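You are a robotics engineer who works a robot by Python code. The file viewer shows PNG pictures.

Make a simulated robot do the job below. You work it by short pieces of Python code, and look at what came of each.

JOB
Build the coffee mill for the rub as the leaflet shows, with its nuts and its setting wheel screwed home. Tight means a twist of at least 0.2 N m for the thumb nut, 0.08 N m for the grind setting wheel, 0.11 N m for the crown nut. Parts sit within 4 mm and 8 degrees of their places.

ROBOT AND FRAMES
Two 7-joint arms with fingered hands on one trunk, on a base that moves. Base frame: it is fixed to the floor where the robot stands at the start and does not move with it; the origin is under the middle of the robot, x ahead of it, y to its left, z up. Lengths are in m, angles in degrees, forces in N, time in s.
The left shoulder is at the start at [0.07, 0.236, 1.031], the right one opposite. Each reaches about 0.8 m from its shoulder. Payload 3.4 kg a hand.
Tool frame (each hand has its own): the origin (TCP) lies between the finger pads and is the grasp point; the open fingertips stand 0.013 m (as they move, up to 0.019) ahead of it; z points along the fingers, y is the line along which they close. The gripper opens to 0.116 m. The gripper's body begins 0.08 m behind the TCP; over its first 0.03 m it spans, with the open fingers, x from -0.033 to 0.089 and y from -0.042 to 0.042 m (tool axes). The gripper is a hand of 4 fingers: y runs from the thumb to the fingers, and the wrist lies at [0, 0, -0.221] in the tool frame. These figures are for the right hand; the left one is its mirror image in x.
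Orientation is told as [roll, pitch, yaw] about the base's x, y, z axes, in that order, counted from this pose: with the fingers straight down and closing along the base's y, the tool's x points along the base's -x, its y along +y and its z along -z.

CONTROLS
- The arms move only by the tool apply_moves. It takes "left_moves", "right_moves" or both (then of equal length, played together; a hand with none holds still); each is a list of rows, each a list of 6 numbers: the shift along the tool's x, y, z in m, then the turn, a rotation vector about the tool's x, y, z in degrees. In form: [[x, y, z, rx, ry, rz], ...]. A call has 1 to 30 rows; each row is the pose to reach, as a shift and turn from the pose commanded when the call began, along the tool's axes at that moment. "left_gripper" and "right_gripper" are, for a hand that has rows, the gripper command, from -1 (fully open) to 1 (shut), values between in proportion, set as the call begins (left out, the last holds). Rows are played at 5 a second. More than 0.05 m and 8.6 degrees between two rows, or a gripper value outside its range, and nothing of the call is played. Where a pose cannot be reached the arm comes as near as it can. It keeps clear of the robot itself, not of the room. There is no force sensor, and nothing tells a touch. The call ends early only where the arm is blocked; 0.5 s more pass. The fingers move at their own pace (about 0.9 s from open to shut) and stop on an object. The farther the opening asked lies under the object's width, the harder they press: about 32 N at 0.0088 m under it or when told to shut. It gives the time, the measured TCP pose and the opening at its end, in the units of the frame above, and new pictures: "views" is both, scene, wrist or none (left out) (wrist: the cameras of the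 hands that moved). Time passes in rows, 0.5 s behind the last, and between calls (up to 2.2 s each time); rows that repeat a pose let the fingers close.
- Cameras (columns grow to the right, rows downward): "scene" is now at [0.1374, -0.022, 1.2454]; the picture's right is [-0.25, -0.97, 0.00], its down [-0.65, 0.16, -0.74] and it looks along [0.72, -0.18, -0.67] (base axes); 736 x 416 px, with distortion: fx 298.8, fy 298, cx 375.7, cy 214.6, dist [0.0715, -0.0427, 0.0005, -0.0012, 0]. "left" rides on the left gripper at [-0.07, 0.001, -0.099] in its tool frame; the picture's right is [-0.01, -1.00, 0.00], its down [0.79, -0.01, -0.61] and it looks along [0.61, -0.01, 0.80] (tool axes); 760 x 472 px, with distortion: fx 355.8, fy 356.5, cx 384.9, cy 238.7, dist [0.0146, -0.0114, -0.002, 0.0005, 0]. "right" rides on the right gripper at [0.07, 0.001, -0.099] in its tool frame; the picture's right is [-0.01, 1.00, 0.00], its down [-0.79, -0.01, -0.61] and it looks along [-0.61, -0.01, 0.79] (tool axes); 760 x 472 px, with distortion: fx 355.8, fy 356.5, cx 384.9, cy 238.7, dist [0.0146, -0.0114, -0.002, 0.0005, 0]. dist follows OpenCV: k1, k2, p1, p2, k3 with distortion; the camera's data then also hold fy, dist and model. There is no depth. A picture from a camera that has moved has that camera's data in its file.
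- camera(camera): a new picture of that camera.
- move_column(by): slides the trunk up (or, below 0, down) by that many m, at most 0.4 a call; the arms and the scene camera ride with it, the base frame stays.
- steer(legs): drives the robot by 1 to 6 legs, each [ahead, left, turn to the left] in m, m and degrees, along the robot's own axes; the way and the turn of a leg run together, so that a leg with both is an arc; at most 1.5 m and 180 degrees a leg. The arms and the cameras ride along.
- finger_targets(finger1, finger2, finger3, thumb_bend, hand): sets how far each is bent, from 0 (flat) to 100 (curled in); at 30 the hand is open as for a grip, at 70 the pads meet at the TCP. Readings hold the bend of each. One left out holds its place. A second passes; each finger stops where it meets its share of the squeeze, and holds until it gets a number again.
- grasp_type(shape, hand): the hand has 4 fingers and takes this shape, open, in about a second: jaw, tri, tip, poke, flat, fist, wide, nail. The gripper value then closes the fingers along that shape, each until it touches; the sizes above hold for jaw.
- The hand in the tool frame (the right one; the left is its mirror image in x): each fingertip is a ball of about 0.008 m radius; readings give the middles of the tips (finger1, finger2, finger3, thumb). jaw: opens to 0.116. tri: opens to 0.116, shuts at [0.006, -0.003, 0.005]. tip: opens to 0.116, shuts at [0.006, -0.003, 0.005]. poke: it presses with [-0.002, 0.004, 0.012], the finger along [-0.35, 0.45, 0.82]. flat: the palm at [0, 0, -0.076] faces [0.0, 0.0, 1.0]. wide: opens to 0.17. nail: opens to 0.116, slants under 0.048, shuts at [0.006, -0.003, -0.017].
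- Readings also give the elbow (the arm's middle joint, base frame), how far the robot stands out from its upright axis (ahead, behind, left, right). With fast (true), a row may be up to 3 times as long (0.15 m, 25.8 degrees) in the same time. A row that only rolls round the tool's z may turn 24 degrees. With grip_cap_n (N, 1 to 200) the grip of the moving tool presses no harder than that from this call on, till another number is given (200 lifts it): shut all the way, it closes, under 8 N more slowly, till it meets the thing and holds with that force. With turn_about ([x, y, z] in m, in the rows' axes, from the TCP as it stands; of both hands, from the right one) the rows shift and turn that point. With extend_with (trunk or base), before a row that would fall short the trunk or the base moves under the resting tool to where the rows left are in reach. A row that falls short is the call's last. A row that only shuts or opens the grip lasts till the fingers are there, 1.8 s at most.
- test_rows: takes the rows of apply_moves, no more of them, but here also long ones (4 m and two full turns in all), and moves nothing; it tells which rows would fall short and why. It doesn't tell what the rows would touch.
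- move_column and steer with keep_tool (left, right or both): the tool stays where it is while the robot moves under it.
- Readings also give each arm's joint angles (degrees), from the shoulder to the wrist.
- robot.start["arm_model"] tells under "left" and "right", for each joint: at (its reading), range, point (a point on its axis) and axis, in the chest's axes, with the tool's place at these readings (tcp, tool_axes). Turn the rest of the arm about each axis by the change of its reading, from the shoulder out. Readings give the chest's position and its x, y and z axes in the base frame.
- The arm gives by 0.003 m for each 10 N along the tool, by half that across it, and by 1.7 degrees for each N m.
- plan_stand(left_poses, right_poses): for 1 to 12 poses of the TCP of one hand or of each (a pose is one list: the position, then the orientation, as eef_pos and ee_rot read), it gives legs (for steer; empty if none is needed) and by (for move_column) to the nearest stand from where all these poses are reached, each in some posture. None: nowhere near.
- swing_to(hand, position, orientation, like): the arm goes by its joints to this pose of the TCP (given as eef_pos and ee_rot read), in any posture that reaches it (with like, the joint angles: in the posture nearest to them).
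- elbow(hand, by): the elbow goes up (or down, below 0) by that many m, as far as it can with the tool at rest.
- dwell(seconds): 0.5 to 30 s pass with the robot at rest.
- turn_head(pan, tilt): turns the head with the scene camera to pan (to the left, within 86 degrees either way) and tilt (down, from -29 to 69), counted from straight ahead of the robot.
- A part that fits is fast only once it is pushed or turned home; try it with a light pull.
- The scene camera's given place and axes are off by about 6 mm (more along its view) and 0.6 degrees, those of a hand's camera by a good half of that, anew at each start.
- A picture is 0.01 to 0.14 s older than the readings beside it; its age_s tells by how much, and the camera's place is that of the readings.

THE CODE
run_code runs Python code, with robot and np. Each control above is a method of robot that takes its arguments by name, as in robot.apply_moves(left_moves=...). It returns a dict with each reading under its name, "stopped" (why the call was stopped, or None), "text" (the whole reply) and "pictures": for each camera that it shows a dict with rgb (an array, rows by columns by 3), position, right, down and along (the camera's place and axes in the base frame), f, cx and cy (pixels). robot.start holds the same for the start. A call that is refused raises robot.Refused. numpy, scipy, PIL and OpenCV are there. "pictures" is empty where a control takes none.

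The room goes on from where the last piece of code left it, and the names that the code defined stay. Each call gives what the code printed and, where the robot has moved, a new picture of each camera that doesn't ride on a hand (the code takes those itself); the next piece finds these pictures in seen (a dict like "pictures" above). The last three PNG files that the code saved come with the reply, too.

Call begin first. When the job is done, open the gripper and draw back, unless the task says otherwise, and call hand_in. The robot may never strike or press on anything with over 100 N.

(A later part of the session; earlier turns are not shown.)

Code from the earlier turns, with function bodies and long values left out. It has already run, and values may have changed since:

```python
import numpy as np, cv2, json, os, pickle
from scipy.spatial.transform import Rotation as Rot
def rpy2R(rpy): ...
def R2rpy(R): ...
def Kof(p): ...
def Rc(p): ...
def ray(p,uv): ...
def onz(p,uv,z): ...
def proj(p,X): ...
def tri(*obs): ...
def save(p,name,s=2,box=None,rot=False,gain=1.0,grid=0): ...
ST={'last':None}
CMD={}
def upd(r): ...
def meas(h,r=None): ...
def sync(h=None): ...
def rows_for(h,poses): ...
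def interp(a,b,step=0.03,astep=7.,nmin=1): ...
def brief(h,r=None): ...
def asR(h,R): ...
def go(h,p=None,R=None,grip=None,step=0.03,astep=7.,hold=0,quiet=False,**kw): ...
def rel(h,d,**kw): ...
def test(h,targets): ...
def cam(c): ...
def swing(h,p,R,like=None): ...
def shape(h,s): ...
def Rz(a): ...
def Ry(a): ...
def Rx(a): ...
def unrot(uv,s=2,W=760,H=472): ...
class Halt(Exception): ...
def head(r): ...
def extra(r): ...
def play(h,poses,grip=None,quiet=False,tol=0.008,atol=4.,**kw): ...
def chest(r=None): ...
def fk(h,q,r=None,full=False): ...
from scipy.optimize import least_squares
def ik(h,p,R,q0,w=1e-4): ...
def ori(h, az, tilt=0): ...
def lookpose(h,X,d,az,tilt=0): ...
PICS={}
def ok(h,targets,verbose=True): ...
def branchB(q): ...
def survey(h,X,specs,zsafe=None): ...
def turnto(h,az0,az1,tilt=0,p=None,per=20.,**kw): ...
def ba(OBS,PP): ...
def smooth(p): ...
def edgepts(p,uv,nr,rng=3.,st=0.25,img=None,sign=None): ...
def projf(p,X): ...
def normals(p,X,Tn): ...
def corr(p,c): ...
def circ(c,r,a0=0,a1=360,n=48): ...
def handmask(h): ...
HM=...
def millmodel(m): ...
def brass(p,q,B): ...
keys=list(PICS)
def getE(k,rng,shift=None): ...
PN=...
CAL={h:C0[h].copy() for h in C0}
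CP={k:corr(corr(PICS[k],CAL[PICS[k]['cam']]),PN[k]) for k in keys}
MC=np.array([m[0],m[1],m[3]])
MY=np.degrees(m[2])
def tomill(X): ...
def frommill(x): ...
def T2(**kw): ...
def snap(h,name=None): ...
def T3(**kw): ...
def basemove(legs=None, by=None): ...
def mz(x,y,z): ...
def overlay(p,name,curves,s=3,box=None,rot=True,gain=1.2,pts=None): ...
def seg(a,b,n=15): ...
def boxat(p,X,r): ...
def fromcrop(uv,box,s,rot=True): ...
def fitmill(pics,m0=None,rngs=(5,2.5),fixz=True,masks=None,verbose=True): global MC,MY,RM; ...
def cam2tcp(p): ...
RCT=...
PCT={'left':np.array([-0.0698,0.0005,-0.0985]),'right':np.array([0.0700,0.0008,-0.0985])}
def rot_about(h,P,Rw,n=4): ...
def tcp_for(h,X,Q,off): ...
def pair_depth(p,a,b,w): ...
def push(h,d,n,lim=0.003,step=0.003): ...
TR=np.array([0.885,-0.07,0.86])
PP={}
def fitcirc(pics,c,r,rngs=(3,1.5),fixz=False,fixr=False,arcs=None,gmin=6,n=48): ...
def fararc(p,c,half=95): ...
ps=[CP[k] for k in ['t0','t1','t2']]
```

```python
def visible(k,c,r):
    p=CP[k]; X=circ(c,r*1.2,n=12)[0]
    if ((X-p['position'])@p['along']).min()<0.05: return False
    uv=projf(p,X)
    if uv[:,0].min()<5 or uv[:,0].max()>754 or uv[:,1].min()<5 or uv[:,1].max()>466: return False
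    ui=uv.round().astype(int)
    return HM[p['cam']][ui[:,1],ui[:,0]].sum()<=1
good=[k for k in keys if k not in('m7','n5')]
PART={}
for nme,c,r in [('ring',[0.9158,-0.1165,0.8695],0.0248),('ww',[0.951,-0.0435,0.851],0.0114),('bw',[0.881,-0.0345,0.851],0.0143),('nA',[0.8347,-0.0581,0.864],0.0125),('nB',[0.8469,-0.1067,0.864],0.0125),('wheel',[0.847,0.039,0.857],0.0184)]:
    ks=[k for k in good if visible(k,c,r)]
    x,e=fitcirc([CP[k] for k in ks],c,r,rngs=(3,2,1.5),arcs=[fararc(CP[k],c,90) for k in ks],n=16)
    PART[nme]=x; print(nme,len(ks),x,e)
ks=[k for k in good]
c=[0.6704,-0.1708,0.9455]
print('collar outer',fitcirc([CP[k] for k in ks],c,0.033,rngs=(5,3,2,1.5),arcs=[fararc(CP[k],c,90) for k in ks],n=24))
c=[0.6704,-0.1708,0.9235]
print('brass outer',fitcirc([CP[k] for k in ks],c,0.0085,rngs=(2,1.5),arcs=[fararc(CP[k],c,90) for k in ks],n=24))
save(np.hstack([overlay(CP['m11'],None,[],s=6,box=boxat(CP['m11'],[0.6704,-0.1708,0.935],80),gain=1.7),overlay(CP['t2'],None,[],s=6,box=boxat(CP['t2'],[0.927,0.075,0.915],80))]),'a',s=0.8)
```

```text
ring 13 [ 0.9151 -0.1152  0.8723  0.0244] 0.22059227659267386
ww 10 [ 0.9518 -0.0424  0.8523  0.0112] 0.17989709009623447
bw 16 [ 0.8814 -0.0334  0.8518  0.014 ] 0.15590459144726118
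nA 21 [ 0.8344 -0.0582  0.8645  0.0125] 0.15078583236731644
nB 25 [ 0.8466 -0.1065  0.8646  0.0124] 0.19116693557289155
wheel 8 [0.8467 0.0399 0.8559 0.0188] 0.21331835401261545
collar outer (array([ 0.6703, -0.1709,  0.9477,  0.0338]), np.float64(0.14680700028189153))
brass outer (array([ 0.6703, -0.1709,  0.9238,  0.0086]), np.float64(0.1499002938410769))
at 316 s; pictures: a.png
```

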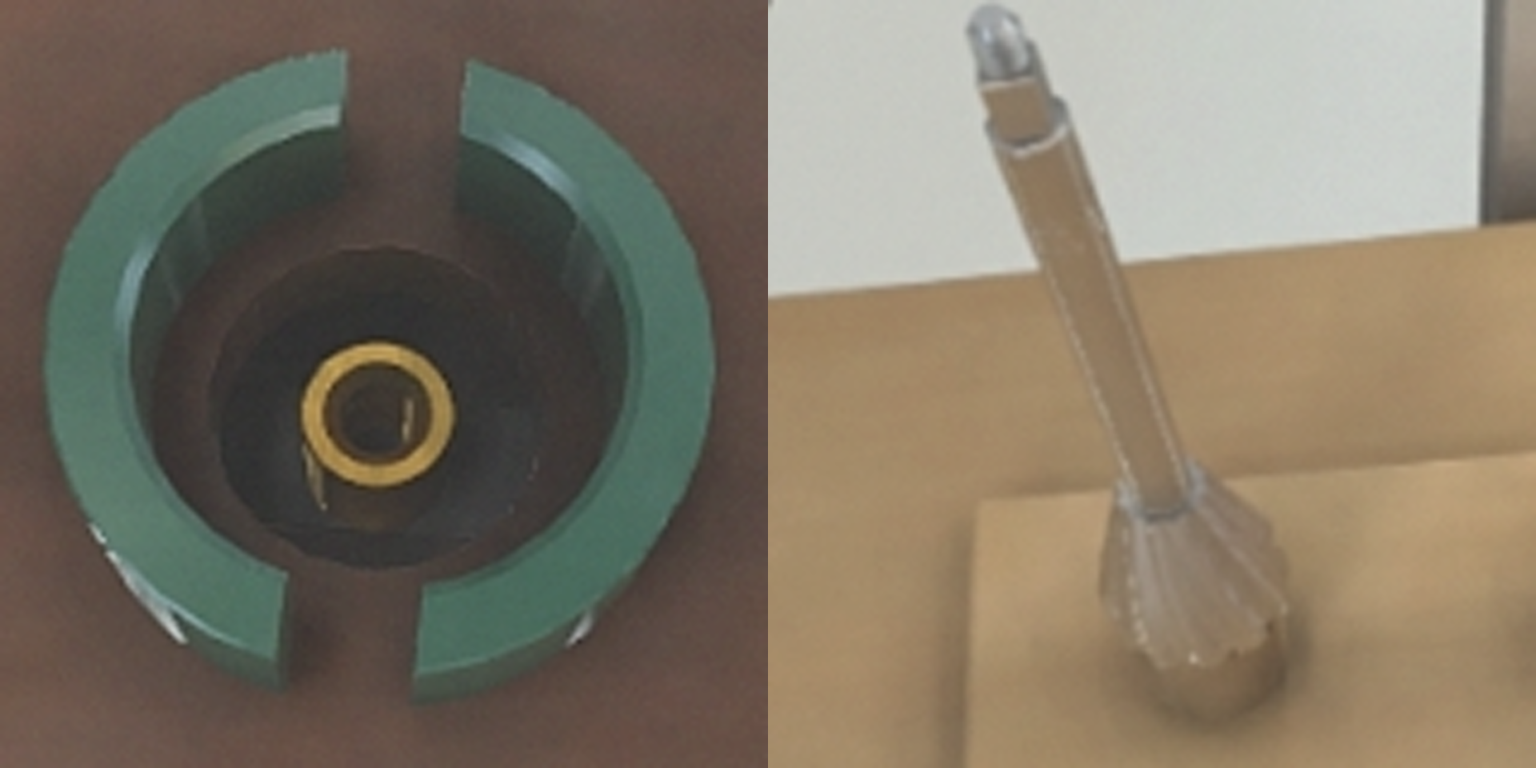

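```python
lib7=r'''
HIST={'left':[],'right':[]}
def anchor(h,p=None,k=0.6):
    # pull the tracked command toward the readings (only in free air)
    p=p or snap(h); est=0.62*cam2tcp(p)[0]+0.38*meas(h)[0]
    CMD[h]=(CMD[h][0]+k*(est-CMD[h][0]),CMD[h][1])
def look(h,name=None,k=0.5):
    # picture whose pose is made to agree with the tracked command
    p=snap(h,name)
    if k: anchor(h,p,k)
    tp,tq=cam2tcp(p); p['position']=p['position']+(CMD[h][0]-tp); p['T']=CMD[h][0].copy(); p['TQ']=tq
    return p
def intool(p,X): return (np.array(X)-p['T'])@p['TQ']
def grip_for(w): return float(np.clip(1-2*w/0.116,-1,1))
'''
open('lib7.py','w').write(lib7); exec(lib7)
RG=PART['ring'][:3].copy()
go('left',(0.84,-0.04,1.08),ori('left',-20))
shape('left','jaw')
go('left',(0.90,-0.11,1.06),ori('left',-20))
turnto('left',-20,-194)
go('left',RG+[0,0,0.045],ori('left',-194),grip=grip_for(0.062),hold=1)
p=look('left','t')
x,e=fitcirc([p],RG,0.0245,rngs=(6,3,1.5),fixz=True); print(x,e,intool(p,x[:3]))
bx=boxat(p,RG,100); overlay(p,'a',[circ(x[:3],x[3])[0]],s=5,box=bx)
```

```text
t=317.1 left pos=[ 0.8409 -0.0404  1.0786] rot=[0.0, -0.1, 159.9] err_mm=[ 0.9 -0.4 -1.4] erot=[ 0.   0.1 -0.1] w=0.1701 bend=[0.0, 0.0, 0.0, 0.0] J=[105.3, 30.0, -96.9, 99.8, -76.9, 88.6, 138.6] stop=None
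left jaw 0.1144 [29.0, 29.0, 29.0, 30.0] [[-0.0193, 0.0678, 0.0046], [0.0196, 0.0669, 0.004], [0.019, -0.067, 0.0038], [-0.0187, -0.0667, 0.0036]]
t=319.5 left pos=[ 0.9014 -0.111   1.0578] rot=[0.0, -0.2, 159.9] err_mm=[ 1.4 -1.  -2.2] erot=[ 0.1  0.2 -0.1] w=0.116 bend=[30.0, 30.0, 30.0, 25.0] J=[100.7, 10.7, -97.5, 73.2, -78.3, 87.9, 131.4] stop=None
t=321.8 left pos=[ 0.9003 -0.111   1.0597] rot=[0.0, 0.4, -14.2] err_mm=[ 0.3 -1.  -0.3] erot=[ 0.1  0.4 -0.2] w=0.116 bend=[30.0, 30.0, 30.0, 25.0] J=[96.0, 10.7, -90.6, 72.7, -84.5, 92.4, -42.0] stop=None
t=323.6 left pos=[ 0.9147 -0.1137  0.9173] rot=[0.1, 0.4, -13.9] err_mm=[-0.4  1.5  0. ] erot=[0.2 0.4 0.1] w=0.0567 bend=[51.0, 51.0, 51.0, 50.0] J=[82.6, 6.2, -98.2, 63.3, -92.6, 78.9, -46.0] stop=None
[ 0.9138 -0.1169  0.8723  0.0247] 0.2722719186489284 [-0.0001 -0.0021  0.045 ]
at 324 s; pictures: scene, a.png
```

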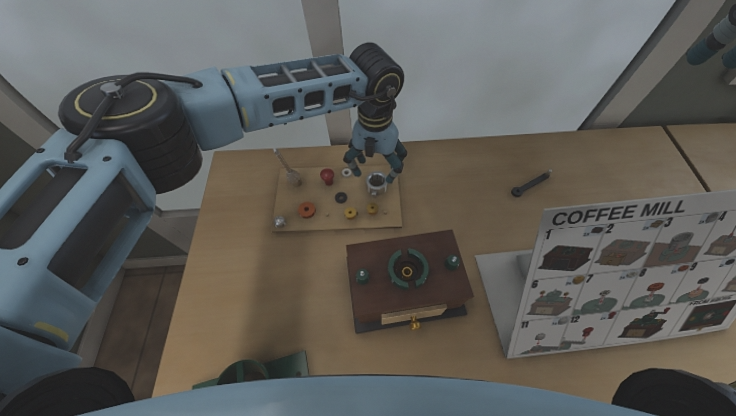

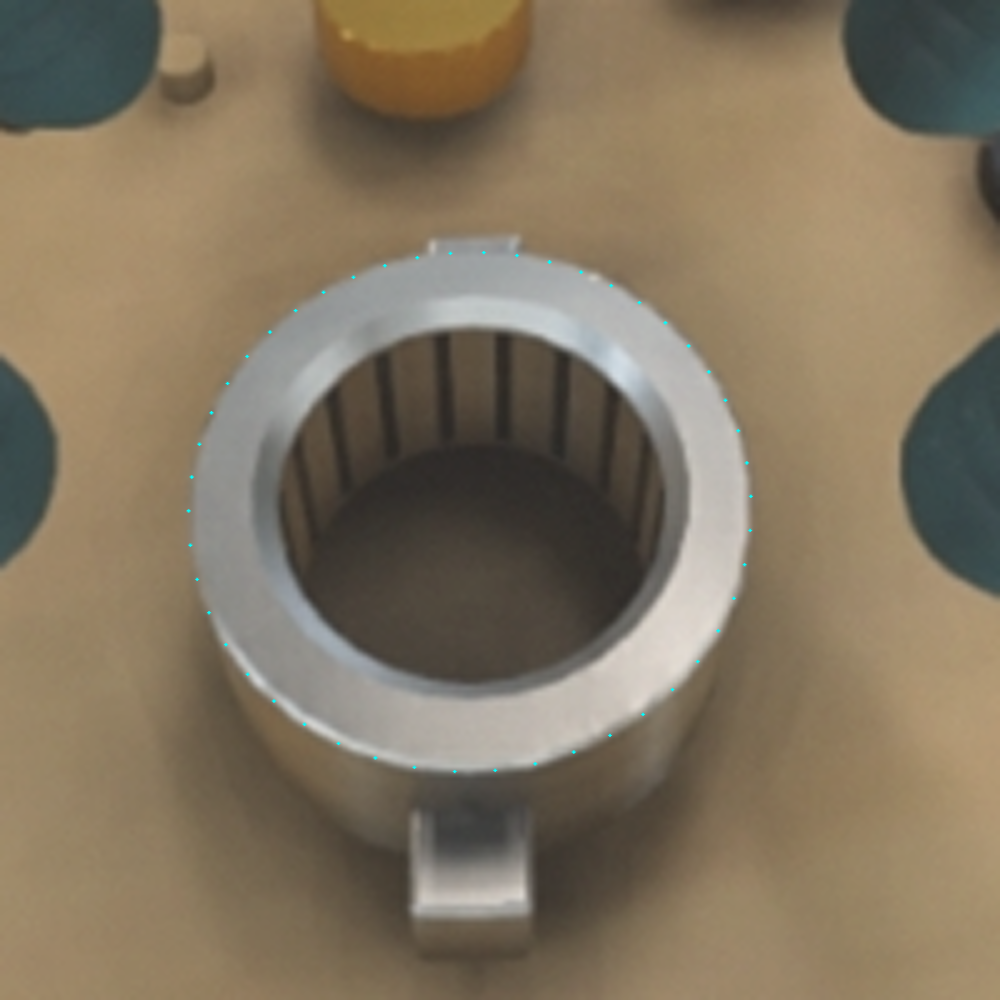

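```python
for uv in [(472,912),(476,238)]:
    L=onz(p,fromcrop(uv,bx,5),0.864); d=L-x[:3]; print(L,np.linalg.norm(d[:2]),np.degrees(np.arctan2(d[1],d[0])))
G=np.r_[x[:2],0.8715]
go('left',G+[0,0,0.02],step=0.015,quiet=True)
go('left',G,step=0.007,hold=1)
go('left',grip=1,hold=4,grip_cap_n=15); print(ST['last']['left_fingertips'])
p1=look('left',k=0)
rel('left',[0,0,0.015],step=0.005,quiet=True)
rel('left',[0,0,0.11],step=0.025,hold=1)
p2=look('left')
c=p2['T']+[0,0,0.0008]
x2,e=fitcirc([p2],c,0.0245,rngs=(8,4,2,1.5),fixr=True); print(x2,e,intool(p2,x2[:3]))
bx=boxat(p2,c,130)
save(np.hstack([overlay(p1,None,[],s=3,box=bx),overlay(p2,None,[circ(x2[:3],x2[3])[0]],s=3,box=bx)]),'a',s=1)
```

```text
[ 0.9463 -0.1238  0.864 ] 0.033130421815801 -11.987520929792986
[ 0.8827 -0.1098  0.864 ] 0.03197470518850941 167.07734707391103
t=325.7 left pos=[ 0.9156 -0.1183  0.8708] rot=[0.1, 0.4, -13.9] err_mm=[ 1.8 -1.4 -0.7] erot=[0.2 0.4 0.1] w=0.0612 bend=[49.0, 49.0, 49.0, 49.0] J=[77.9, 3.0, -100.2, 57.1, -94.5, 74.6, -48.1] stop=None
t=328.0 left pos=[ 0.9155 -0.1179  0.8709] rot=[0.1, 0.4, -13.9] err_mm=[ 1.7 -1.  -0.6] erot=[0.2 0.4 0.1] w=0.0318 bend=[60.0, 59.0, 60.0, 60.0] J=[77.8, 3.0, -100.2, 57.1, -94.5, 74.6, -48.1] stop=None
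[[-0.019, 0.0226, 0.0036], [0.019, 0.0234, 0.0032], [0.0189, -0.0225, 0.0044], [-0.019, -0.0214, 0.0042]]
t=330.8 left pos=[ 0.915  -0.117   0.9956] rot=[0.1, 0.4, -13.9] err_mm=[ 1.2 -0.1 -0.9] erot=[0.2 0.4 0.1] w=0.0306 bend=[60.0, 59.0, 60.0, 60.0] J=[92.4, 7.6, -96.3, 67.3, -85.4, 85.5, -44.4] stop=None
[ 0.9136 -0.1163  0.9991  0.0245] 0.1807912042534574 [ 0.0009  0.001  -0.003 ]
at 331 s; pictures: scene, a.png
```

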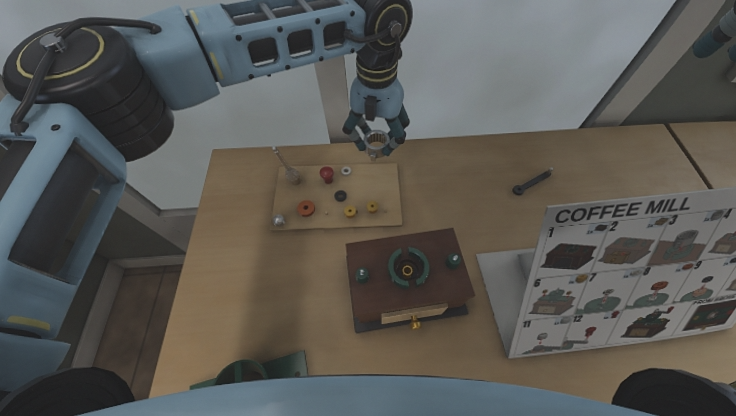

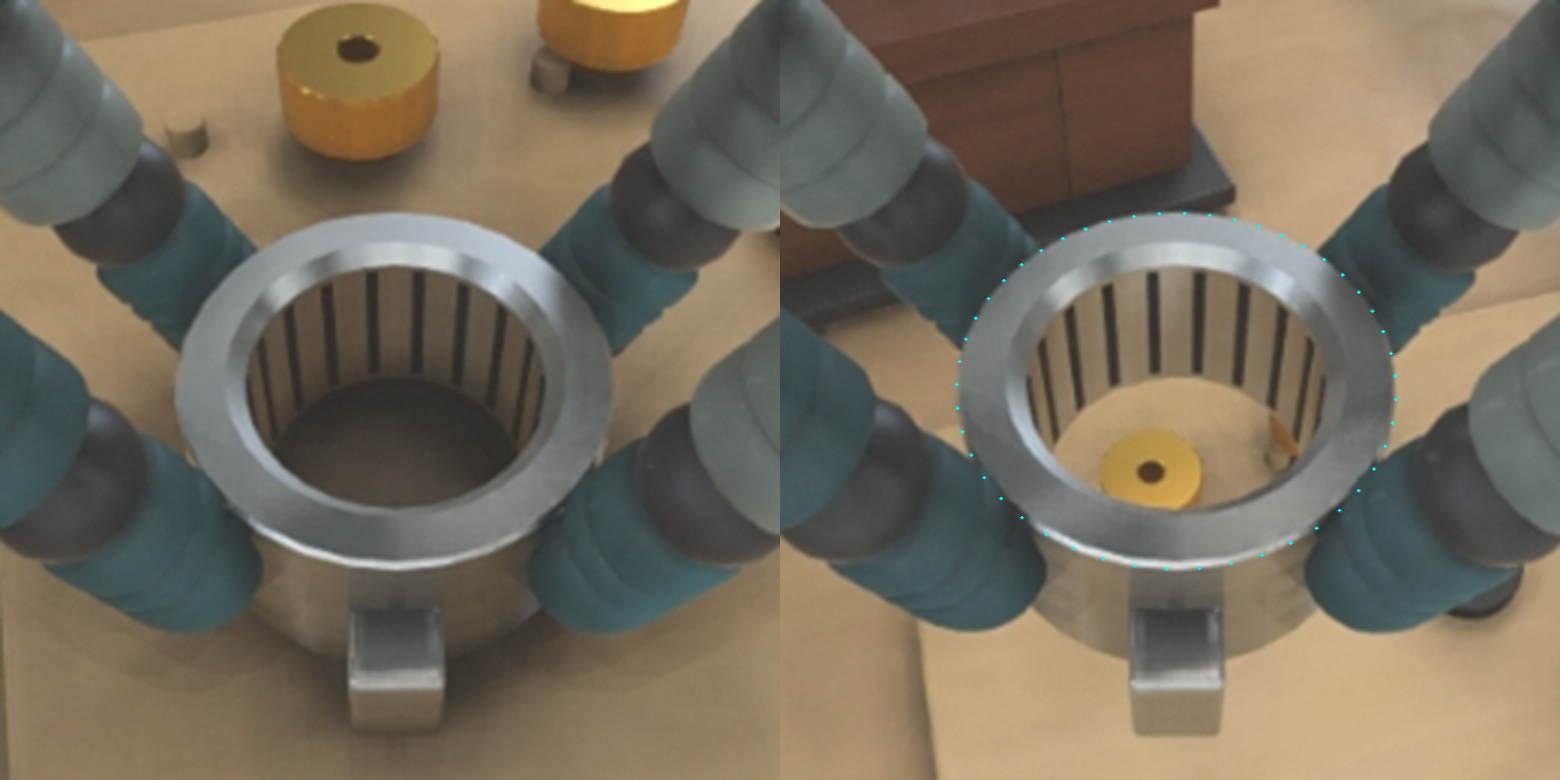

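```python
ring_t=intool(p2,x2[:3])
L=onz(p2,fromcrop((397,688),bx,3),x2[2]-0.008); lt=intool(p2,L)-ring_t; print(lt,np.degrees(np.arctan2(lt[1],-lt[0])))
AX=lambda z: mz(-0.003,0,z)
AZ=MY-180
go('left',(0.86,-0.12,1.03),ori('left',-185))
go('left',AX(1.03),ori('left',AZ))
go('left',AX(0.985),step=0.015,hold=1)
p=look('left','t')
xc,e=fitcirc([p],AX(0.9477),0.0338,rngs=(8,4,2,1.5),fixz=True,arcs=[(MY-100,MY+100)]); print(xc,e,AX(0))
rc=p['T']+p['TQ']@ring_t; print('ring',rc)
overlay(p,'a',[circ(xc[:3],xc[3])[0],circ(rc,0.0245)[0],circ(rc-[0,0,.026],0.0245)[0]],s=2,gain=1.3)
```

```text
[-0.0334  0.0007  0.0078] 1.2226655165066993
t=332.0 left pos=[ 0.8621 -0.1216  1.0289] rot=[0.1, 0.0, -5.3] err_mm=[ 2.1 -1.6 -1.1] erot=[ 0.1 -0.  -0.3] w=0.0306 bend=[60.0, 59.0, 60.0, 60.0] J=[96.4, 13.2, -94.4, 84.0, -83.7, 87.7, -24.9] stop=None
t=333.9 left pos=[ 0.6828 -0.17    1.0308] rot=[-0.1, -0.1, 9.5] err_mm=[ 1.3 -1.5  0.8] erot=[-0.1 -0.1 -0.2] w=0.03 bend=[60.0, 59.0, 60.0, 60.0] J=[98.7, 8.0, -92.5, 113.6, -82.8, 85.4, 24.7] stop=None
t=335.0 left pos=[ 0.6825 -0.1698  0.9843] rot=[0.1, 0.2, 9.6] err_mm=[ 1.  -1.3 -0.7] erot=[ 0.1  0.2 -0.1] w=0.03 bend=[61.0, 59.0, 60.0, 60.0] J=[94.8, 7.4, -98.0, 113.5, -88.4, 81.3, 25.2] stop=None
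[ 0.6792 -0.1701  0.9477  0.0348] 0.2864434039668294 [ 0.6815 -0.1685  0.    ]
ring [ 0.6809 -0.1684  0.9876]
at 335 s; pictures: scene, a.png
```

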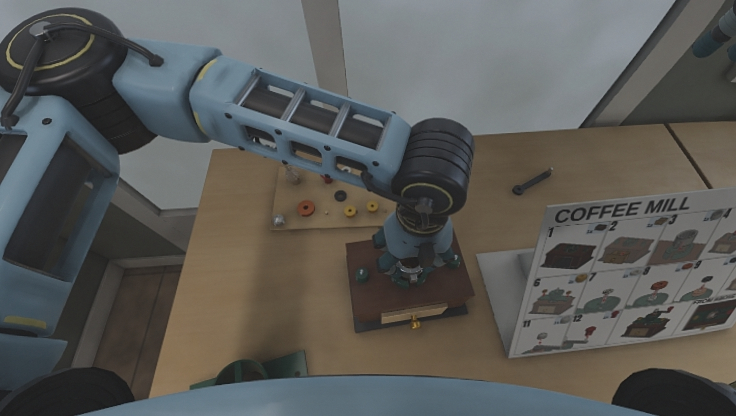

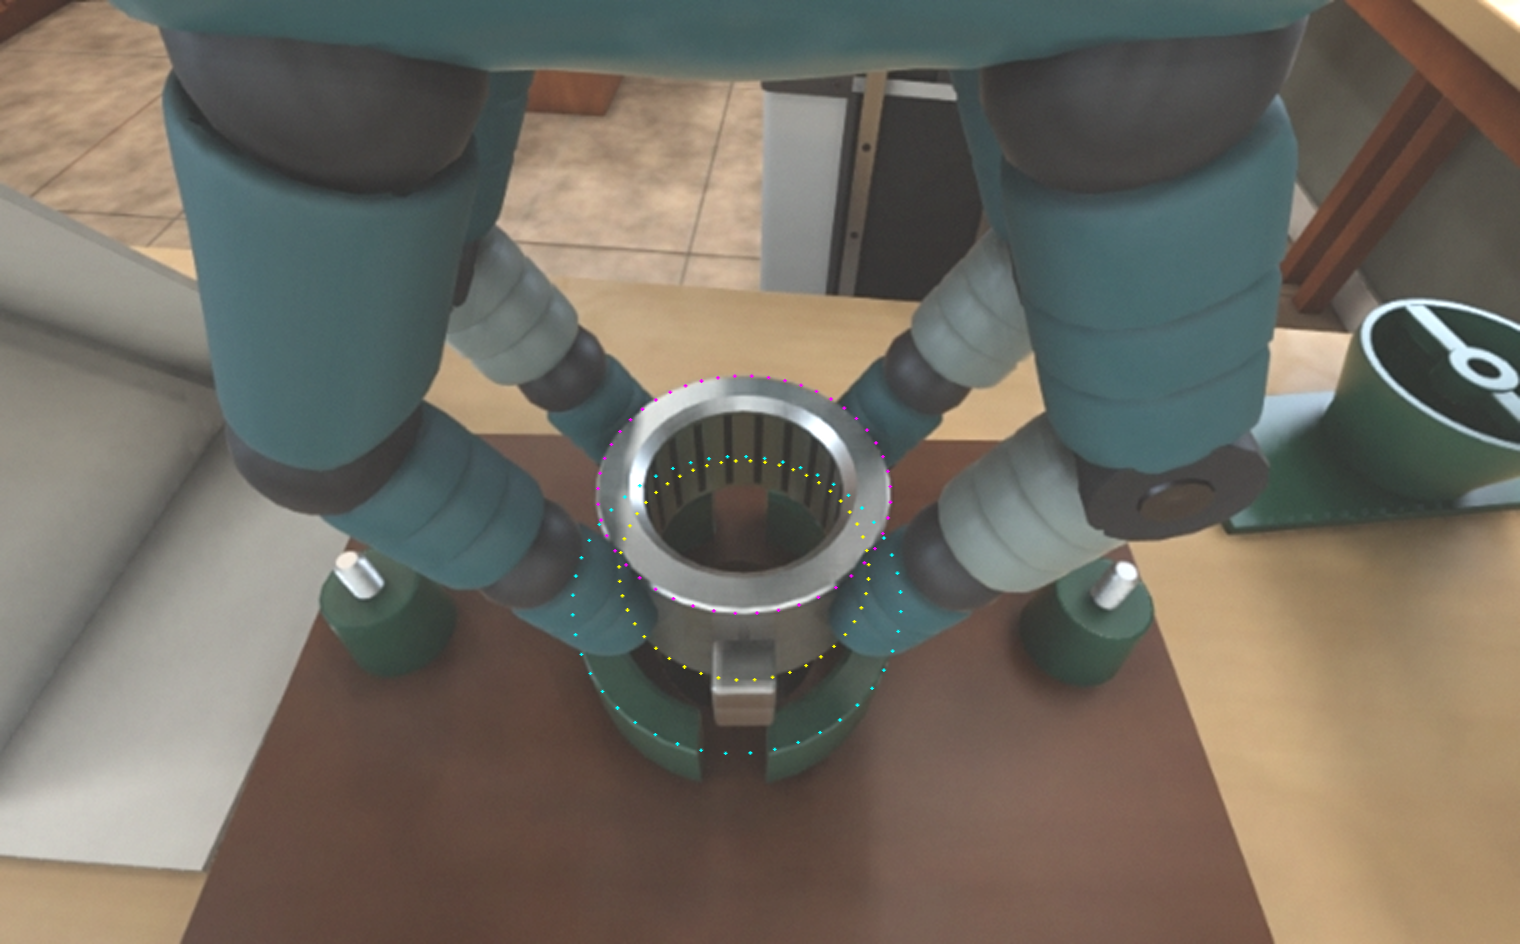

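```python
def pair_depth(p,a,b,w,z0=0.84,z1=1.05):
    oa,da=ray(p,a); ob,db=ray(p,b); va=da/-da[2]; vb=db/-db[2]; hgt=w/np.linalg.norm(va-vb); return oa+va*hgt,ob+vb*hgt
SRp,SLp=pair_depth(p,unrot((346,561)),unrot((1127,570)),0.156); c=(SRp+SLp)/2; d=SLp-SRp; print(SRp,SLp,c,np.degrees(np.arctan2(-d[0],d[1])))
a_,b_=onz(p,unrot((346,561)),.9585),onz(p,unrot((1127,570)),.9585); print((a_+b_)/2,np.linalg.norm(a_-b_))
print('slot',onz(p,unrot((702,751)),.9477),onz(p,unrot((767,751)),.9477))
print('lug',onz(p,unrot((712,692)),rc[2]-0.008),onz(p,unrot((776,692)),rc[2]-0.008))
print('lugbot',onz(p,unrot((714,724)),rc[2]-0.026),onz(p,unrot((774,724)),rc[2]-0.026))
```

```text
[ 0.6945 -0.2465  0.9589] [ 0.6677 -0.0928  0.9589] [ 0.6811 -0.1697  0.9589] 9.928752028753417
[ 0.6808 -0.1697  0.9585] 0.15655910154491198
slot [ 0.7143 -0.1698  0.9477] [ 0.7121 -0.1581  0.9477]
lug [ 0.7145 -0.1668  0.9796] [ 0.7127 -0.1575  0.9796]
lugbot [ 0.7134 -0.1673  0.9616] [ 0.7115 -0.1573  0.9616]
at 335 s; pictures: none, as the robot has not moved
```

```python
MC[:2]=np.array([0.6810,-0.1697])+(Rz(9.8)@[0.003,0,0])[:2]; MY=9.8; RM=Rz(MY)
d=np.array([0.6810,-0.1697])-rc[:2]
go('left',np.r_[CMD['left'][0][:2]+d,0.975],ori('left',AZ-0.5),step=0.004,hold=1)
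push('left',[0,0,-0.0135],5,lim=0.002,step=0.0015)
p=look('left',k=0); overlay(p,'a',[],s=4,box=boxat(p,AX(0.955),130),gain=1.3)
```

```text
t=336.4 left pos=[ 0.6818 -0.1701  0.9744] rot=[0.1, 0.3, 9.0] err_mm=[-0.3  0.4 -0.6] erot=[ 0.1  0.3 -0.2] w=0.03 bend=[61.0, 59.0, 60.0, 60.0] J=[94.0, 7.1, -99.1, 113.0, -89.5, 80.5, 24.7] stop=None
lag mm [0.7, 0.8, 0.1, -0.6, 0.3]
t=341.7 left pos=[ 0.6827 -0.1703  0.9612] rot=[0.1, 0.3, 9.0] err_mm=[ 0.6  0.2 -0.3] erot=[ 0.1  0.3 -0.2] w=0.03 bend=[61.0, 59.0, 60.0, 60.0] J=[92.9, 6.8, -100.6, 112.6, -91.1, 79.4, 24.7] stop=None
at 342 s; pictures: scene, a.png
```

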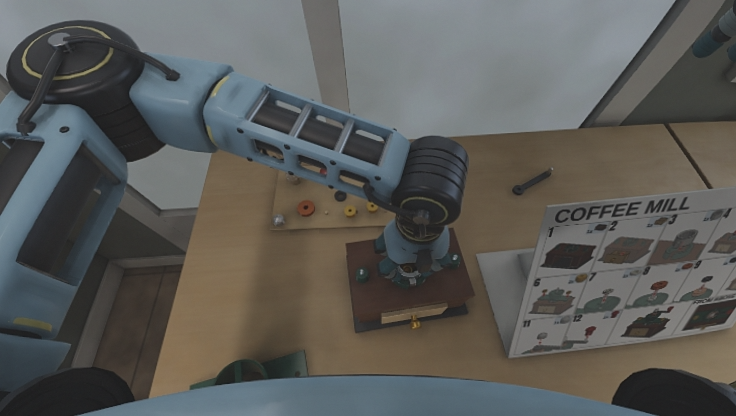

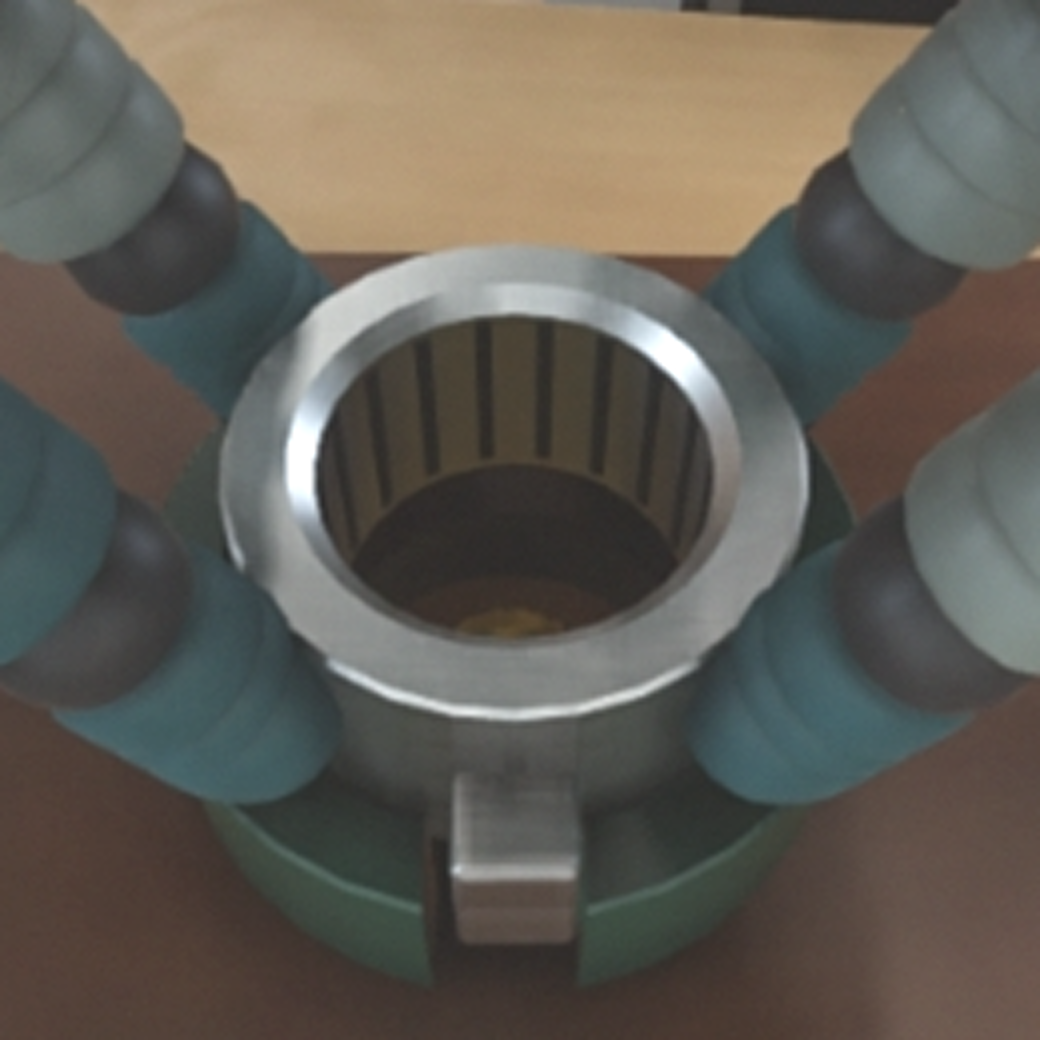

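```python
push('left',[0,0,-0.002],1,lim=0.002,step=0.001)
go('left',grip=1,hold=3,grip_cap_n=2,quiet=True)
go('left',grip=grip_for(0.042),hold=3)
p1=look('left',k=0)
rel('left',[0,0,0.018],step=0.006,quiet=True)
go('left',grip=grip_for(0.008),hold=3,grip_cap_n=15)
p2=look('left',k=0)
x2,e=fitcirc([p2],AX(0.9535),0.0245,rngs=(8,4,2,1.5),fixr=True); print(x2,e)
bx=boxat(p2,AX(0.955),130)
save(np.hstack([overlay(p1,None,[],s=3,box=bx),overlay(p2,None,[circ(x2[:3],x2[3])[0]],s=3,box=bx)]),'a',s=1)
```

```text
lag mm [-1.6]
t=342.7 left pos=[ 0.6827 -0.1703  0.9611] rot=[0.0, 0.2, 9.0] err_mm=[0.6 0.2 1.6] erot=[-0.   0.2 -0.2] w=0.0301 bend=[61.0, 59.0, 60.0, 60.0] J=[92.9, 6.8, -100.7, 112.5, -91.2, 79.3, 24.7] stop=None
t=345.7 left pos=[ 0.6826 -0.1699  0.9608] rot=[-0.1, 0.3, 9.1] err_mm=[0.5 0.6 1.3] erot=[-0.1  0.3 -0.1] w=0.0411 bend=[56.0, 56.0, 56.0, 56.0] J=[92.8, 6.9, -100.7, 112.6, -91.3, 79.2, 24.7] stop=None
t=348.5 left pos=[ 0.6836 -0.17    0.9786] rot=[0.2, 0.3, 9.1] err_mm=[1.5 0.5 1.1] erot=[ 0.1  0.3 -0.1] w=0.0076 bend=[67.0, 67.0, 67.0, 67.0] J=[94.3, 7.2, -99.5, 113.1, -89.3, 80.1, 24.5] stop=None
[ 0.6802 -0.1712  0.9517  0.0245] 0.2019735771528035
at 349 s; pictures: scene, a.png
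```

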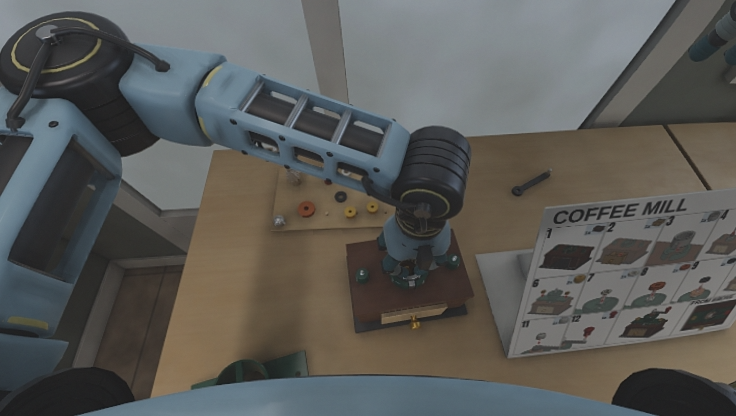

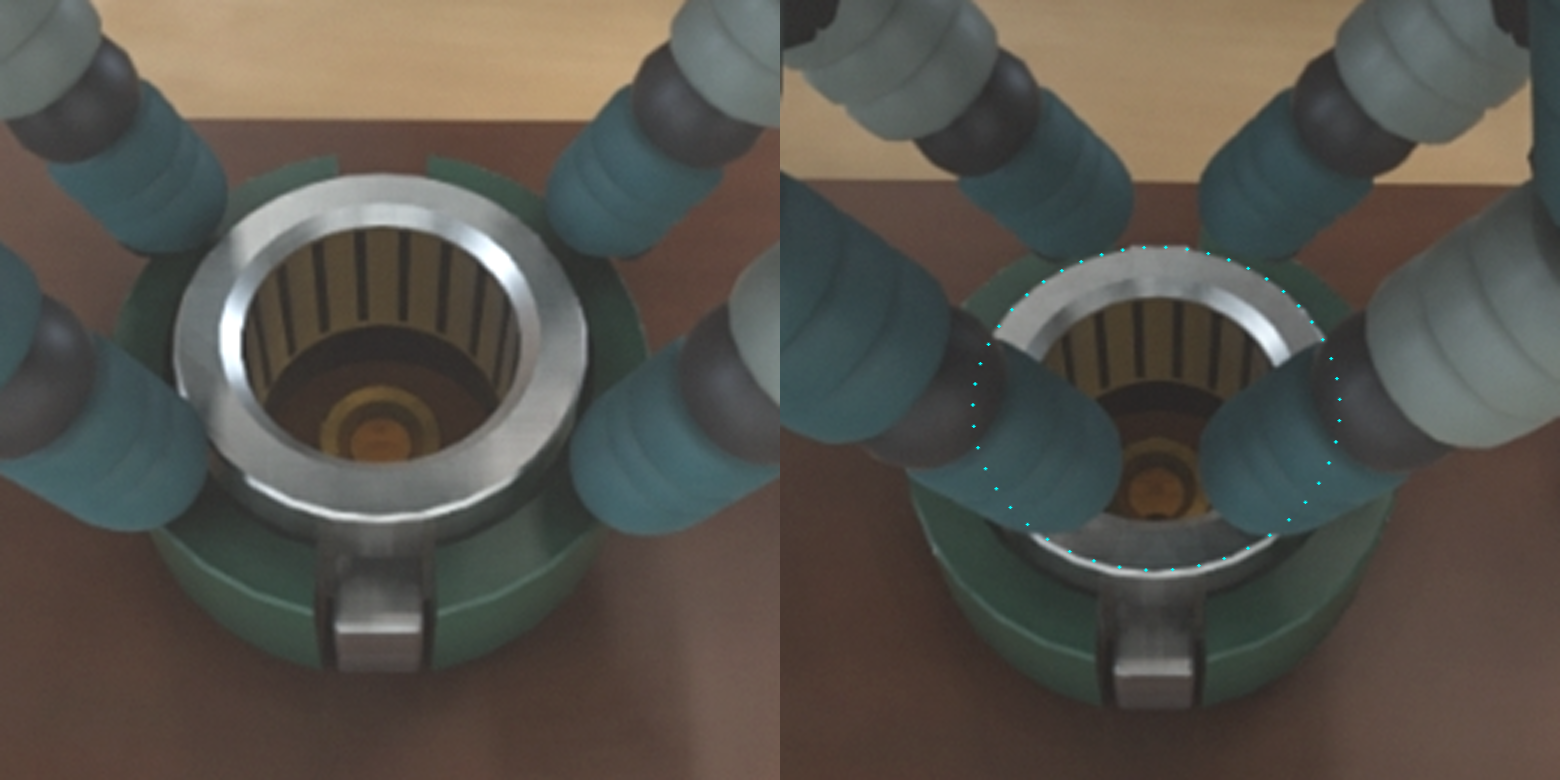

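```python
go('left',np.r_[CMD['left'][0][:2],0.968],step=0.004,quiet=True)
push('left',[0,0,-0.006],3,lim=0.004,step=0.001)
rel('left',[0,0,0.08],step=0.02)
shape('left','wide')
survey('left',AX(0.94),[('u0',-170,10,0.22),('u1',-100,10,0.22),('u2',-35,-5,0.25)])
fitmill([CP[k] for k in ['u0','u1','u2']])
save(CP['u2'],'a',rot=True,gain=1.3)
go('left',(0.70,-0.05,1.10),ori('left',-35))
SH=np.array([0.927,0.075,0.91])
survey('left',SH,[('s0',0,-20,0.22),('s1',45,-20,0.22)])
save(np.hstack([overlay(CP[k],None,[],s=3,box=boxat(CP[k],SH,130)) for k in ['s0','s1']]),'b',s=1)
```

```text
lag stop
lag mm [-3.6, -5.3]
t=350.7 left pos=[ 0.6824 -0.1698  0.9693] rot=[0.1, 0.1, 9.0] err_mm=[0.3 0.7 5.3] erot=[ 0.1  0.1 -0.2] w=0.0081 bend=[67.0, 67.0, 68.0, 67.0] J=[93.5, 6.9, -100.7, 112.7, -90.7, 79.2, 24.7] stop=None
t=352.1 left pos=[ 0.6811 -0.171   1.0455] rot=[0.1, 0.2, 9.0] err_mm=[-1.  -0.5  1.5] erot=[ 0.1  0.2 -0.2] w=0.008 bend=[67.0, 67.0, 67.0, 67.0] J=[99.6, 8.0, -91.1, 113.0, -81.0, 86.5, 23.8] stop=None
left wide 0.1694 [2.0, 2.0, 2.0, 0.0] [[-0.0188, 0.0898, -0.0098], [0.0187, 0.0903, -0.0096], [0.0188, -0.0893, -0.0097], [-0.0184, -0.0912, -0.0103]]
t=353.9 left pos=[ 0.7307 -0.1599  1.0271] rot=[0.4, -9.9, 10.1] err_mm=[ 0.4 -0.1  2.3] erot=[0.4 0.2 0.2] w=0.1695 bend=[0.0, 0.0, 0.0, 0.0] J=[101.2, 8.5, -96.6, 112.5, -90.8, 85.4, 23.8] stop=None
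t=356.5 left pos=[ 0.6888 -0.1199  1.0266] rot=[0.2, -10.1, 79.9] err_mm=[0.3 0.1 1.8] erot=[ 0.1  0.2 -0.1] w=0.1695 bend=[0.0, 0.0, 0.0, 0.0] J=[104.0, 9.9, -97.5, 115.9, -78.9, 89.5, 94.1] stop=None
t=359.6 left pos=[ 0.6064 -0.1175  1.0325] rot=[0.2, 4.8, 145.1] err_mm=[0.6 1.4 1.6] erot=[-0.   0.3  0.1] w=0.1695 bend=[0.0, 0.0, 0.0, 0.0] J=[129.0, 11.2, -105.0, 137.8, -71.4, 58.2, 172.7] stop=None
mill [ 0.6853 -0.1699] 9.800164313604306 n [array([ 0, 13, 14, 12]), array([13,  5, 14,  9]), array([14,  0,  0,  9])] rms mm 0.14763626011999328
t=361.1 left pos=[ 0.7004 -0.0503  1.1021] rot=[0.0, -0.2, 145.0] err_mm=[ 0.4 -0.3  2.1] erot=[ 0.1  0.2 -0. ] w=0.1695 bend=[0.0, 0.0, 0.0, 0.0] J=[128.6, 32.8, -105.9, 127.4, -60.1, 76.8, 141.3] stop=None
t=363.5 left pos=[0.8415 0.0751 0.9577] rot=[-0.1, 19.9, 179.9] err_mm=[ 0.4  1.3 -0.6] erot=[ 0.1  0.1 -0.1] w=0.1695 bend=[0.0, 0.0, 0.0, 0.0] J=[106.8, 55.0, -120.3, 126.0, -112.3, 65.1, 166.3] stop=None
left hand would fall short: row 1 (row 1: joint 6, 7 at its end (1 is at the shoulder); short by 0.019 m and 13.0 degrees; another posture of the arm reaches the last pose; with extend_with the robot looks for a place from which the rows are in reach)
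skip s1
Traceback (most recent call last):
  File "code60", line 11, in <module>
    save(np.hstack([overlay(CP[k],None,[],s=3,box=boxat(CP[k],SH,130)) for k in ['s0','s1']]),'b',s=1)
                            ~~^^^
KeyError: 's1'
at 364 s; pictures: scene, a.png
```

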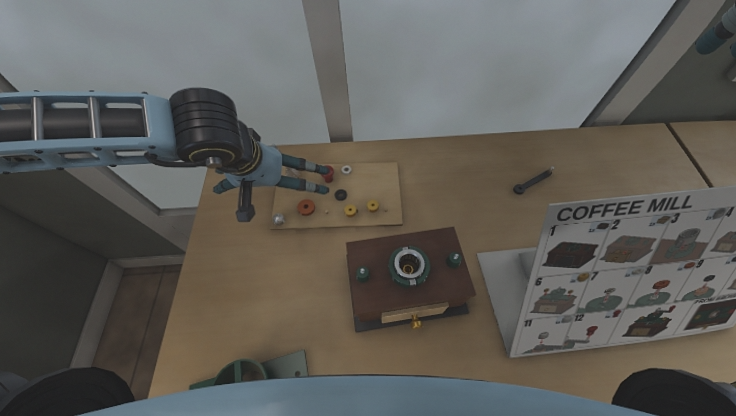

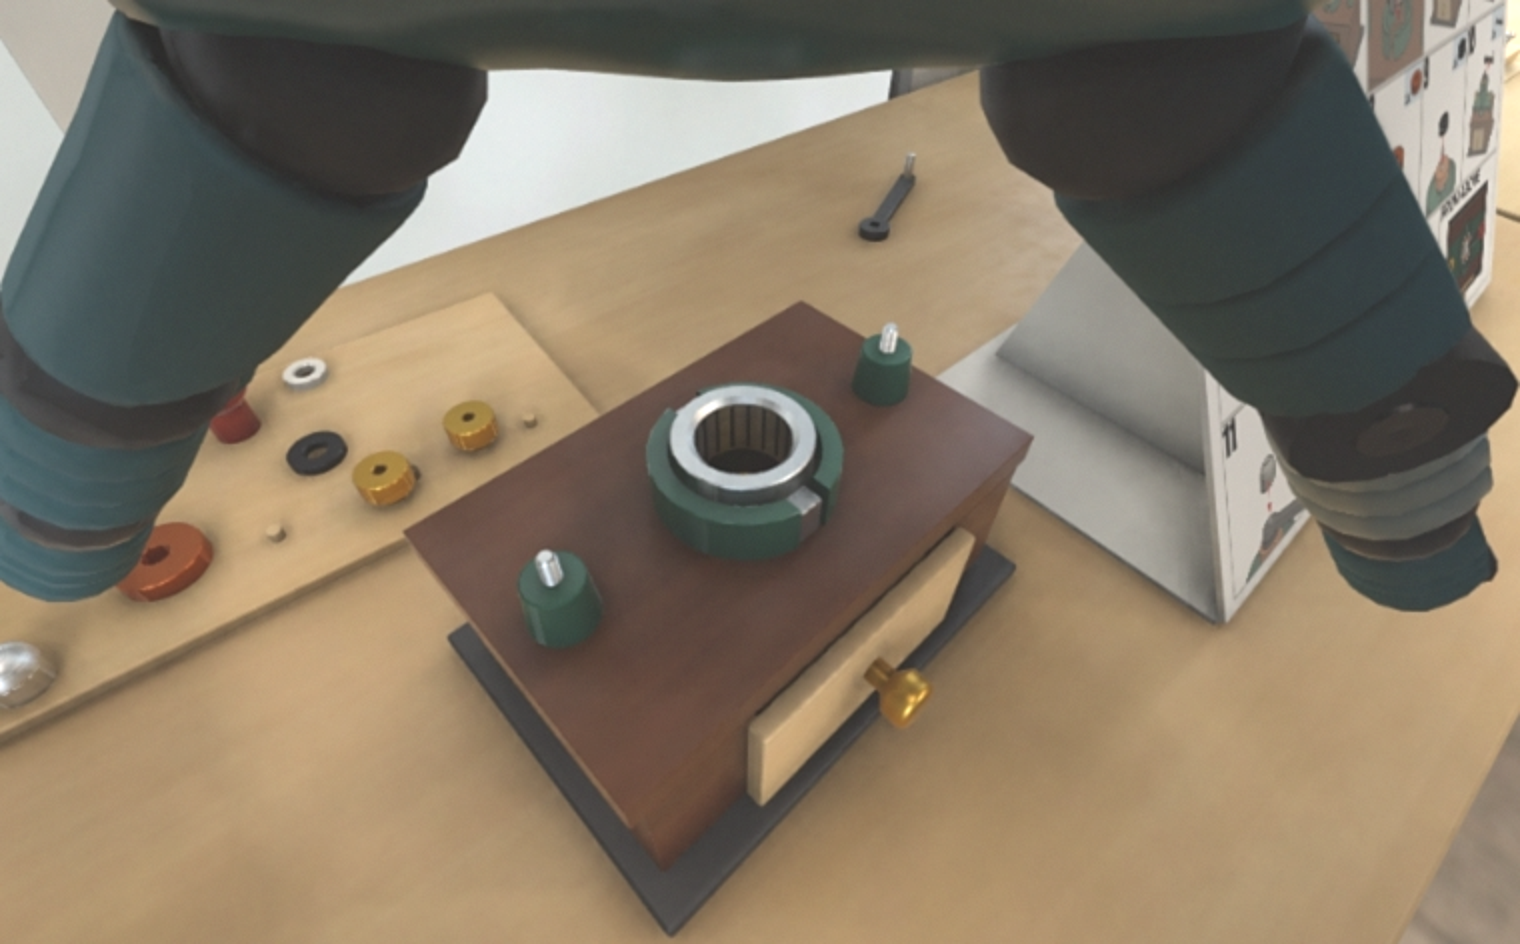

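```python
u2=CP['u2']
for nme,uv,z in [('plate bot out L',(761,805),0.852),('plate top out L',(765,733),0.910),('plate top in L',(750,724),0.910),('plate top out R',(975,537),0.910),('plate top in R',(958,528),0.910),('post corner',(665,866),0.852)]:
    print(nme,tomill(onz(u2,unrot(uv),z)))
CMD['left']=(CMD['left'][0]+[0,0,0.0008],CMD['left'][1])
go('left',(0.83,0.12,1.02),ori('left',-30))
survey('left',SH,[('s1',-60,-20,0.22)])
B0=boxat(CP['s0'],SH,120);B1=boxat(CP['s1'],SH,120)
save(np.hstack([overlay(CP['s0'],None,[],s=4,box=B0)[:,240:720],overlay(CP['s1'],None,[],s=4,box=B1)[:,240:720]]),'b',s=1)
```

```text
plate bot out L [-0.0712  0.0541 -0.0755]
plate top out L [-0.069   0.0522 -0.0175]
plate top in L [-0.0639  0.0536 -0.0175]
plate top out R [-0.0711 -0.0573 -0.0175]
plate top in R [-0.0642 -0.0562 -0.0175]
post corner [-0.0623  0.0916 -0.0755]
t=365.3 left pos=[0.8304 0.1206 1.0207] rot=[0.3, -0.2, 149.9] err_mm=[0.4 0.6 0.7] erot=[-0.2  0.3 -0.1] w=0.1695 bend=[0.0, 0.0, 0.0, 0.0] J=[113.0, 57.5, -114.3, 112.1, -80.1, 81.4, 111.2] stop=None
t=368.0 left pos=[0.8854 0.1504 0.9587] rot=[0.2, 19.8, 120.0] err_mm=[2.4 1.6 0.4] erot=[ 0.1  0.3 -0.1] w=0.1695 bend=[0.0, 0.0, 0.0, 0.0] J=[101.2, 66.9, -114.6, 103.7, -79.4, 57.3, 61.7] stop=None
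at 368 s; pictures: scene, b.png
```

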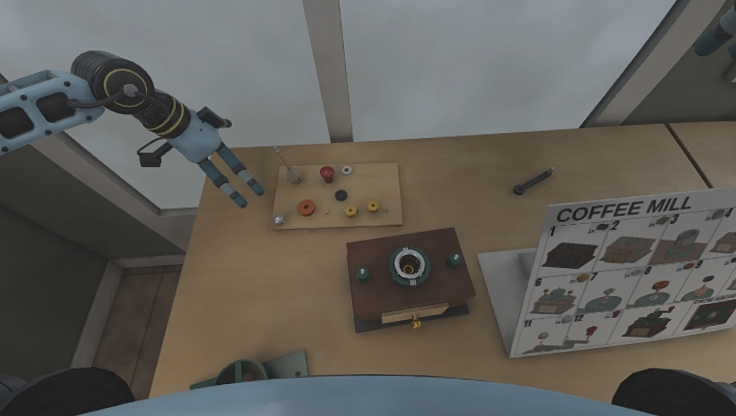

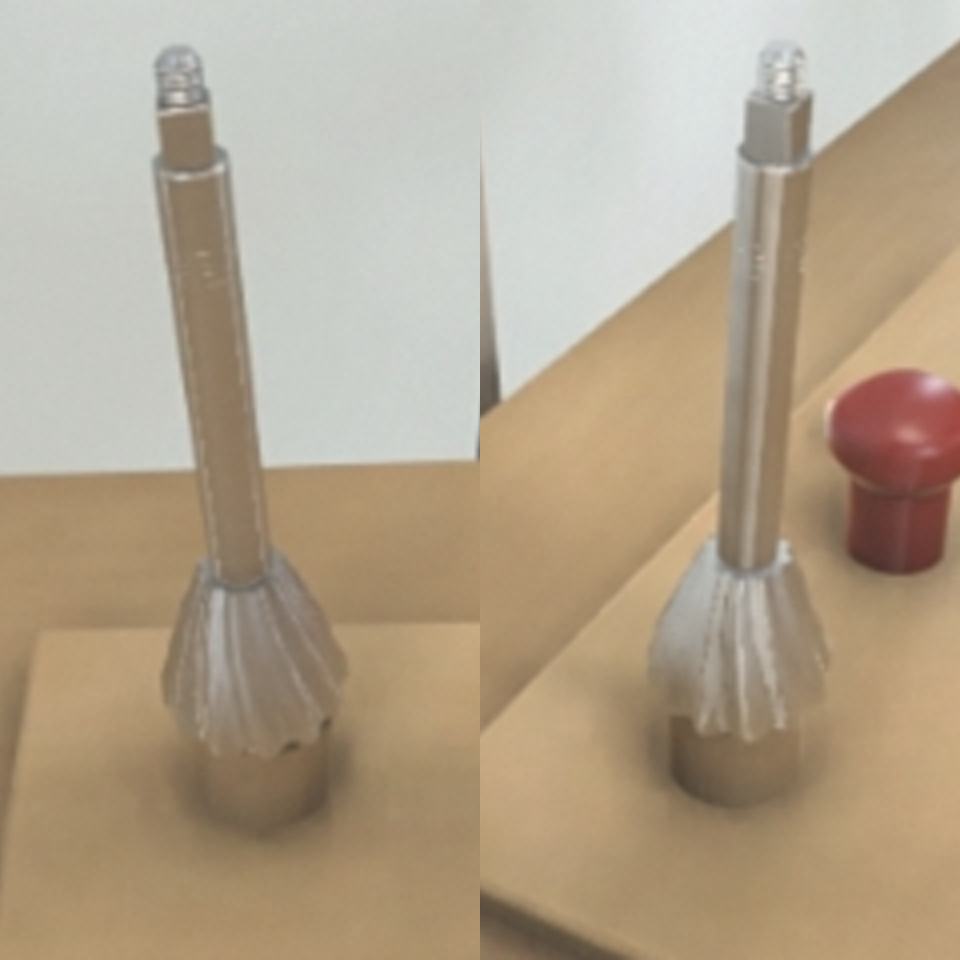

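```python
def S2(a,b):
    return tri((CP['s0'],fromcrop((a[0]+240,a[1]),B0,4)),(CP['s1'],fromcrop((b[0]-480+240,b[1]),B1,4)))
SP={}
for nme,a,b in [('tip',(177,55),(783,50)),('sqtop',(184,100),(779,95)),('shoulder',(192,160),(775,155)),('thread',(205,250),(770,245)),('conetop',(240,567),(749,555)),('conebot',(256,690),(739,675)),('sockbot',(267,790),(736,762))]:
    SP[nme]=S2(a,b); print(nme,SP[nme])
ax=SP['shoulder'][0]-SP['conetop'][0]; ax/=np.linalg.norm(ax); print(ax,np.degrees(np.arccos(ax[2])))
for nme,w in [('shoulder',76),('conetop',64),('conebot',184),('sqtop',54),('tip',48),('sockbot',124)]:
    print(nme,w/4/356*((SP[nme][0]-CP['s0']['position'])@CP['s0']['along']))
```

```text
tip (array([0.9137, 0.0821, 0.9789]), [0.0001, 0.0001])
sqtop (array([0.9144, 0.0814, 0.9731]), [0.0001, 0.0001])
shoulder (array([0.9152, 0.0806, 0.9651]), [0.0001, 0.0001])
thread (array([0.9163, 0.0791, 0.9521]), [0.0001, 0.0001])
conetop (array([0.9207, 0.0743, 0.8968]), [0.0001, 0.0001])
conebot (array([0.9236, 0.0716, 0.869 ]), [0.0002, 0.0002])
sockbot (array([0.9248, 0.0692, 0.8455]), [0.0005, 0.0005])
[-0.081   0.0909  0.9926] 6.992209213924605
shoulder 0.009704611591064616
conetop 0.010037784307383873
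conebot 0.031094707930763913
sqtop 0.0067080511990224335
tip 0.005837371247708415
sockbot 0.02214904735958565
at 368 s; pictures: none, as the robot has not moved
```

```python
def tilt_to(a):
    a=np.array(a)/np.linalg.norm(a); v_=np.cross([0,0,1.],a); s_=np.linalg.norm(v_)
    return Rot.from_rotvec(v_/s_*np.arcsin(s_)).as_matrix() if s_>1e-9 else np.eye(3)
NEAR={'left':np.array([-0.019,0,0.0045]),'right':np.array([0.019,0,0.0045])}
go('left',(0.87,0.13,1.07),ori('left',-60))
shape('left','jaw')
go('left',(0.89,0.08,1.07),ori('left',-70),grip=grip_for(0.036),quiet=True)
turnto('left',-70,-175)
SG=SP['shoulder'][0]-0.012*ax
Q=tilt_to(ax)@ori('left',-175)
go('left',tcp_for('left',SG+0.05*ax,Q,NEAR['left']),Q,hold=1)
p=look('left','t')
ln=seg(SP['sockbot'][0],SP['tip'][0],30)
bx=boxat(p,SP['shoulder'][0]-0.02*ax,100)
overlay(p,'a',[[SP[k][0] for k in SP]],s=5,box=bx)
```

```text
t=369.5 left pos=[0.8713 0.1291 1.0704] rot=[0.2, -0.1, 119.9] err_mm=[ 1.3 -0.9  0.4] erot=[-0.   0.2 -0.1] w=0.1695 bend=[0.0, 0.0, 0.0, 0.0] J=[114.6, 52.8, -110.6, 100.4, -75.8, 86.9, 74.6] stop=None
left jaw 0.1149 [29.0, 29.0, 28.0, 31.0] [[-0.0192, 0.0668, 0.0035], [0.0192, 0.0674, 0.0039], [0.0193, -0.0684, 0.0039], [-0.019, -0.0656, 0.0044]]
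t=374.2 left pos=[0.8898 0.0793 1.0699] rot=[0.1, 0.0, 4.9] err_mm=[-0.2 -0.7 -0.1] erot=[ 0.1  0.  -0.1] w=0.0374 bend=[58.0, 58.0, 58.0, 57.0] J=[108.1, 43.8, -102.9, 94.5, -77.3, 88.7, -36.1] stop=None
t=375.6 left pos=[0.892  0.0829 1.0045] rot=[-5.6, -3.8, 4.9] err_mm=[-0.9  0.2 -1.4] erot=[-0.   0.4 -0.3] w=0.0374 bend=[58.0, 58.0, 58.0, 57.0] J=[100.8, 49.8, -104.6, 100.2, -84.1, 75.7, -36.1] stop=None
at 376 s; pictures: scene, a.png
```

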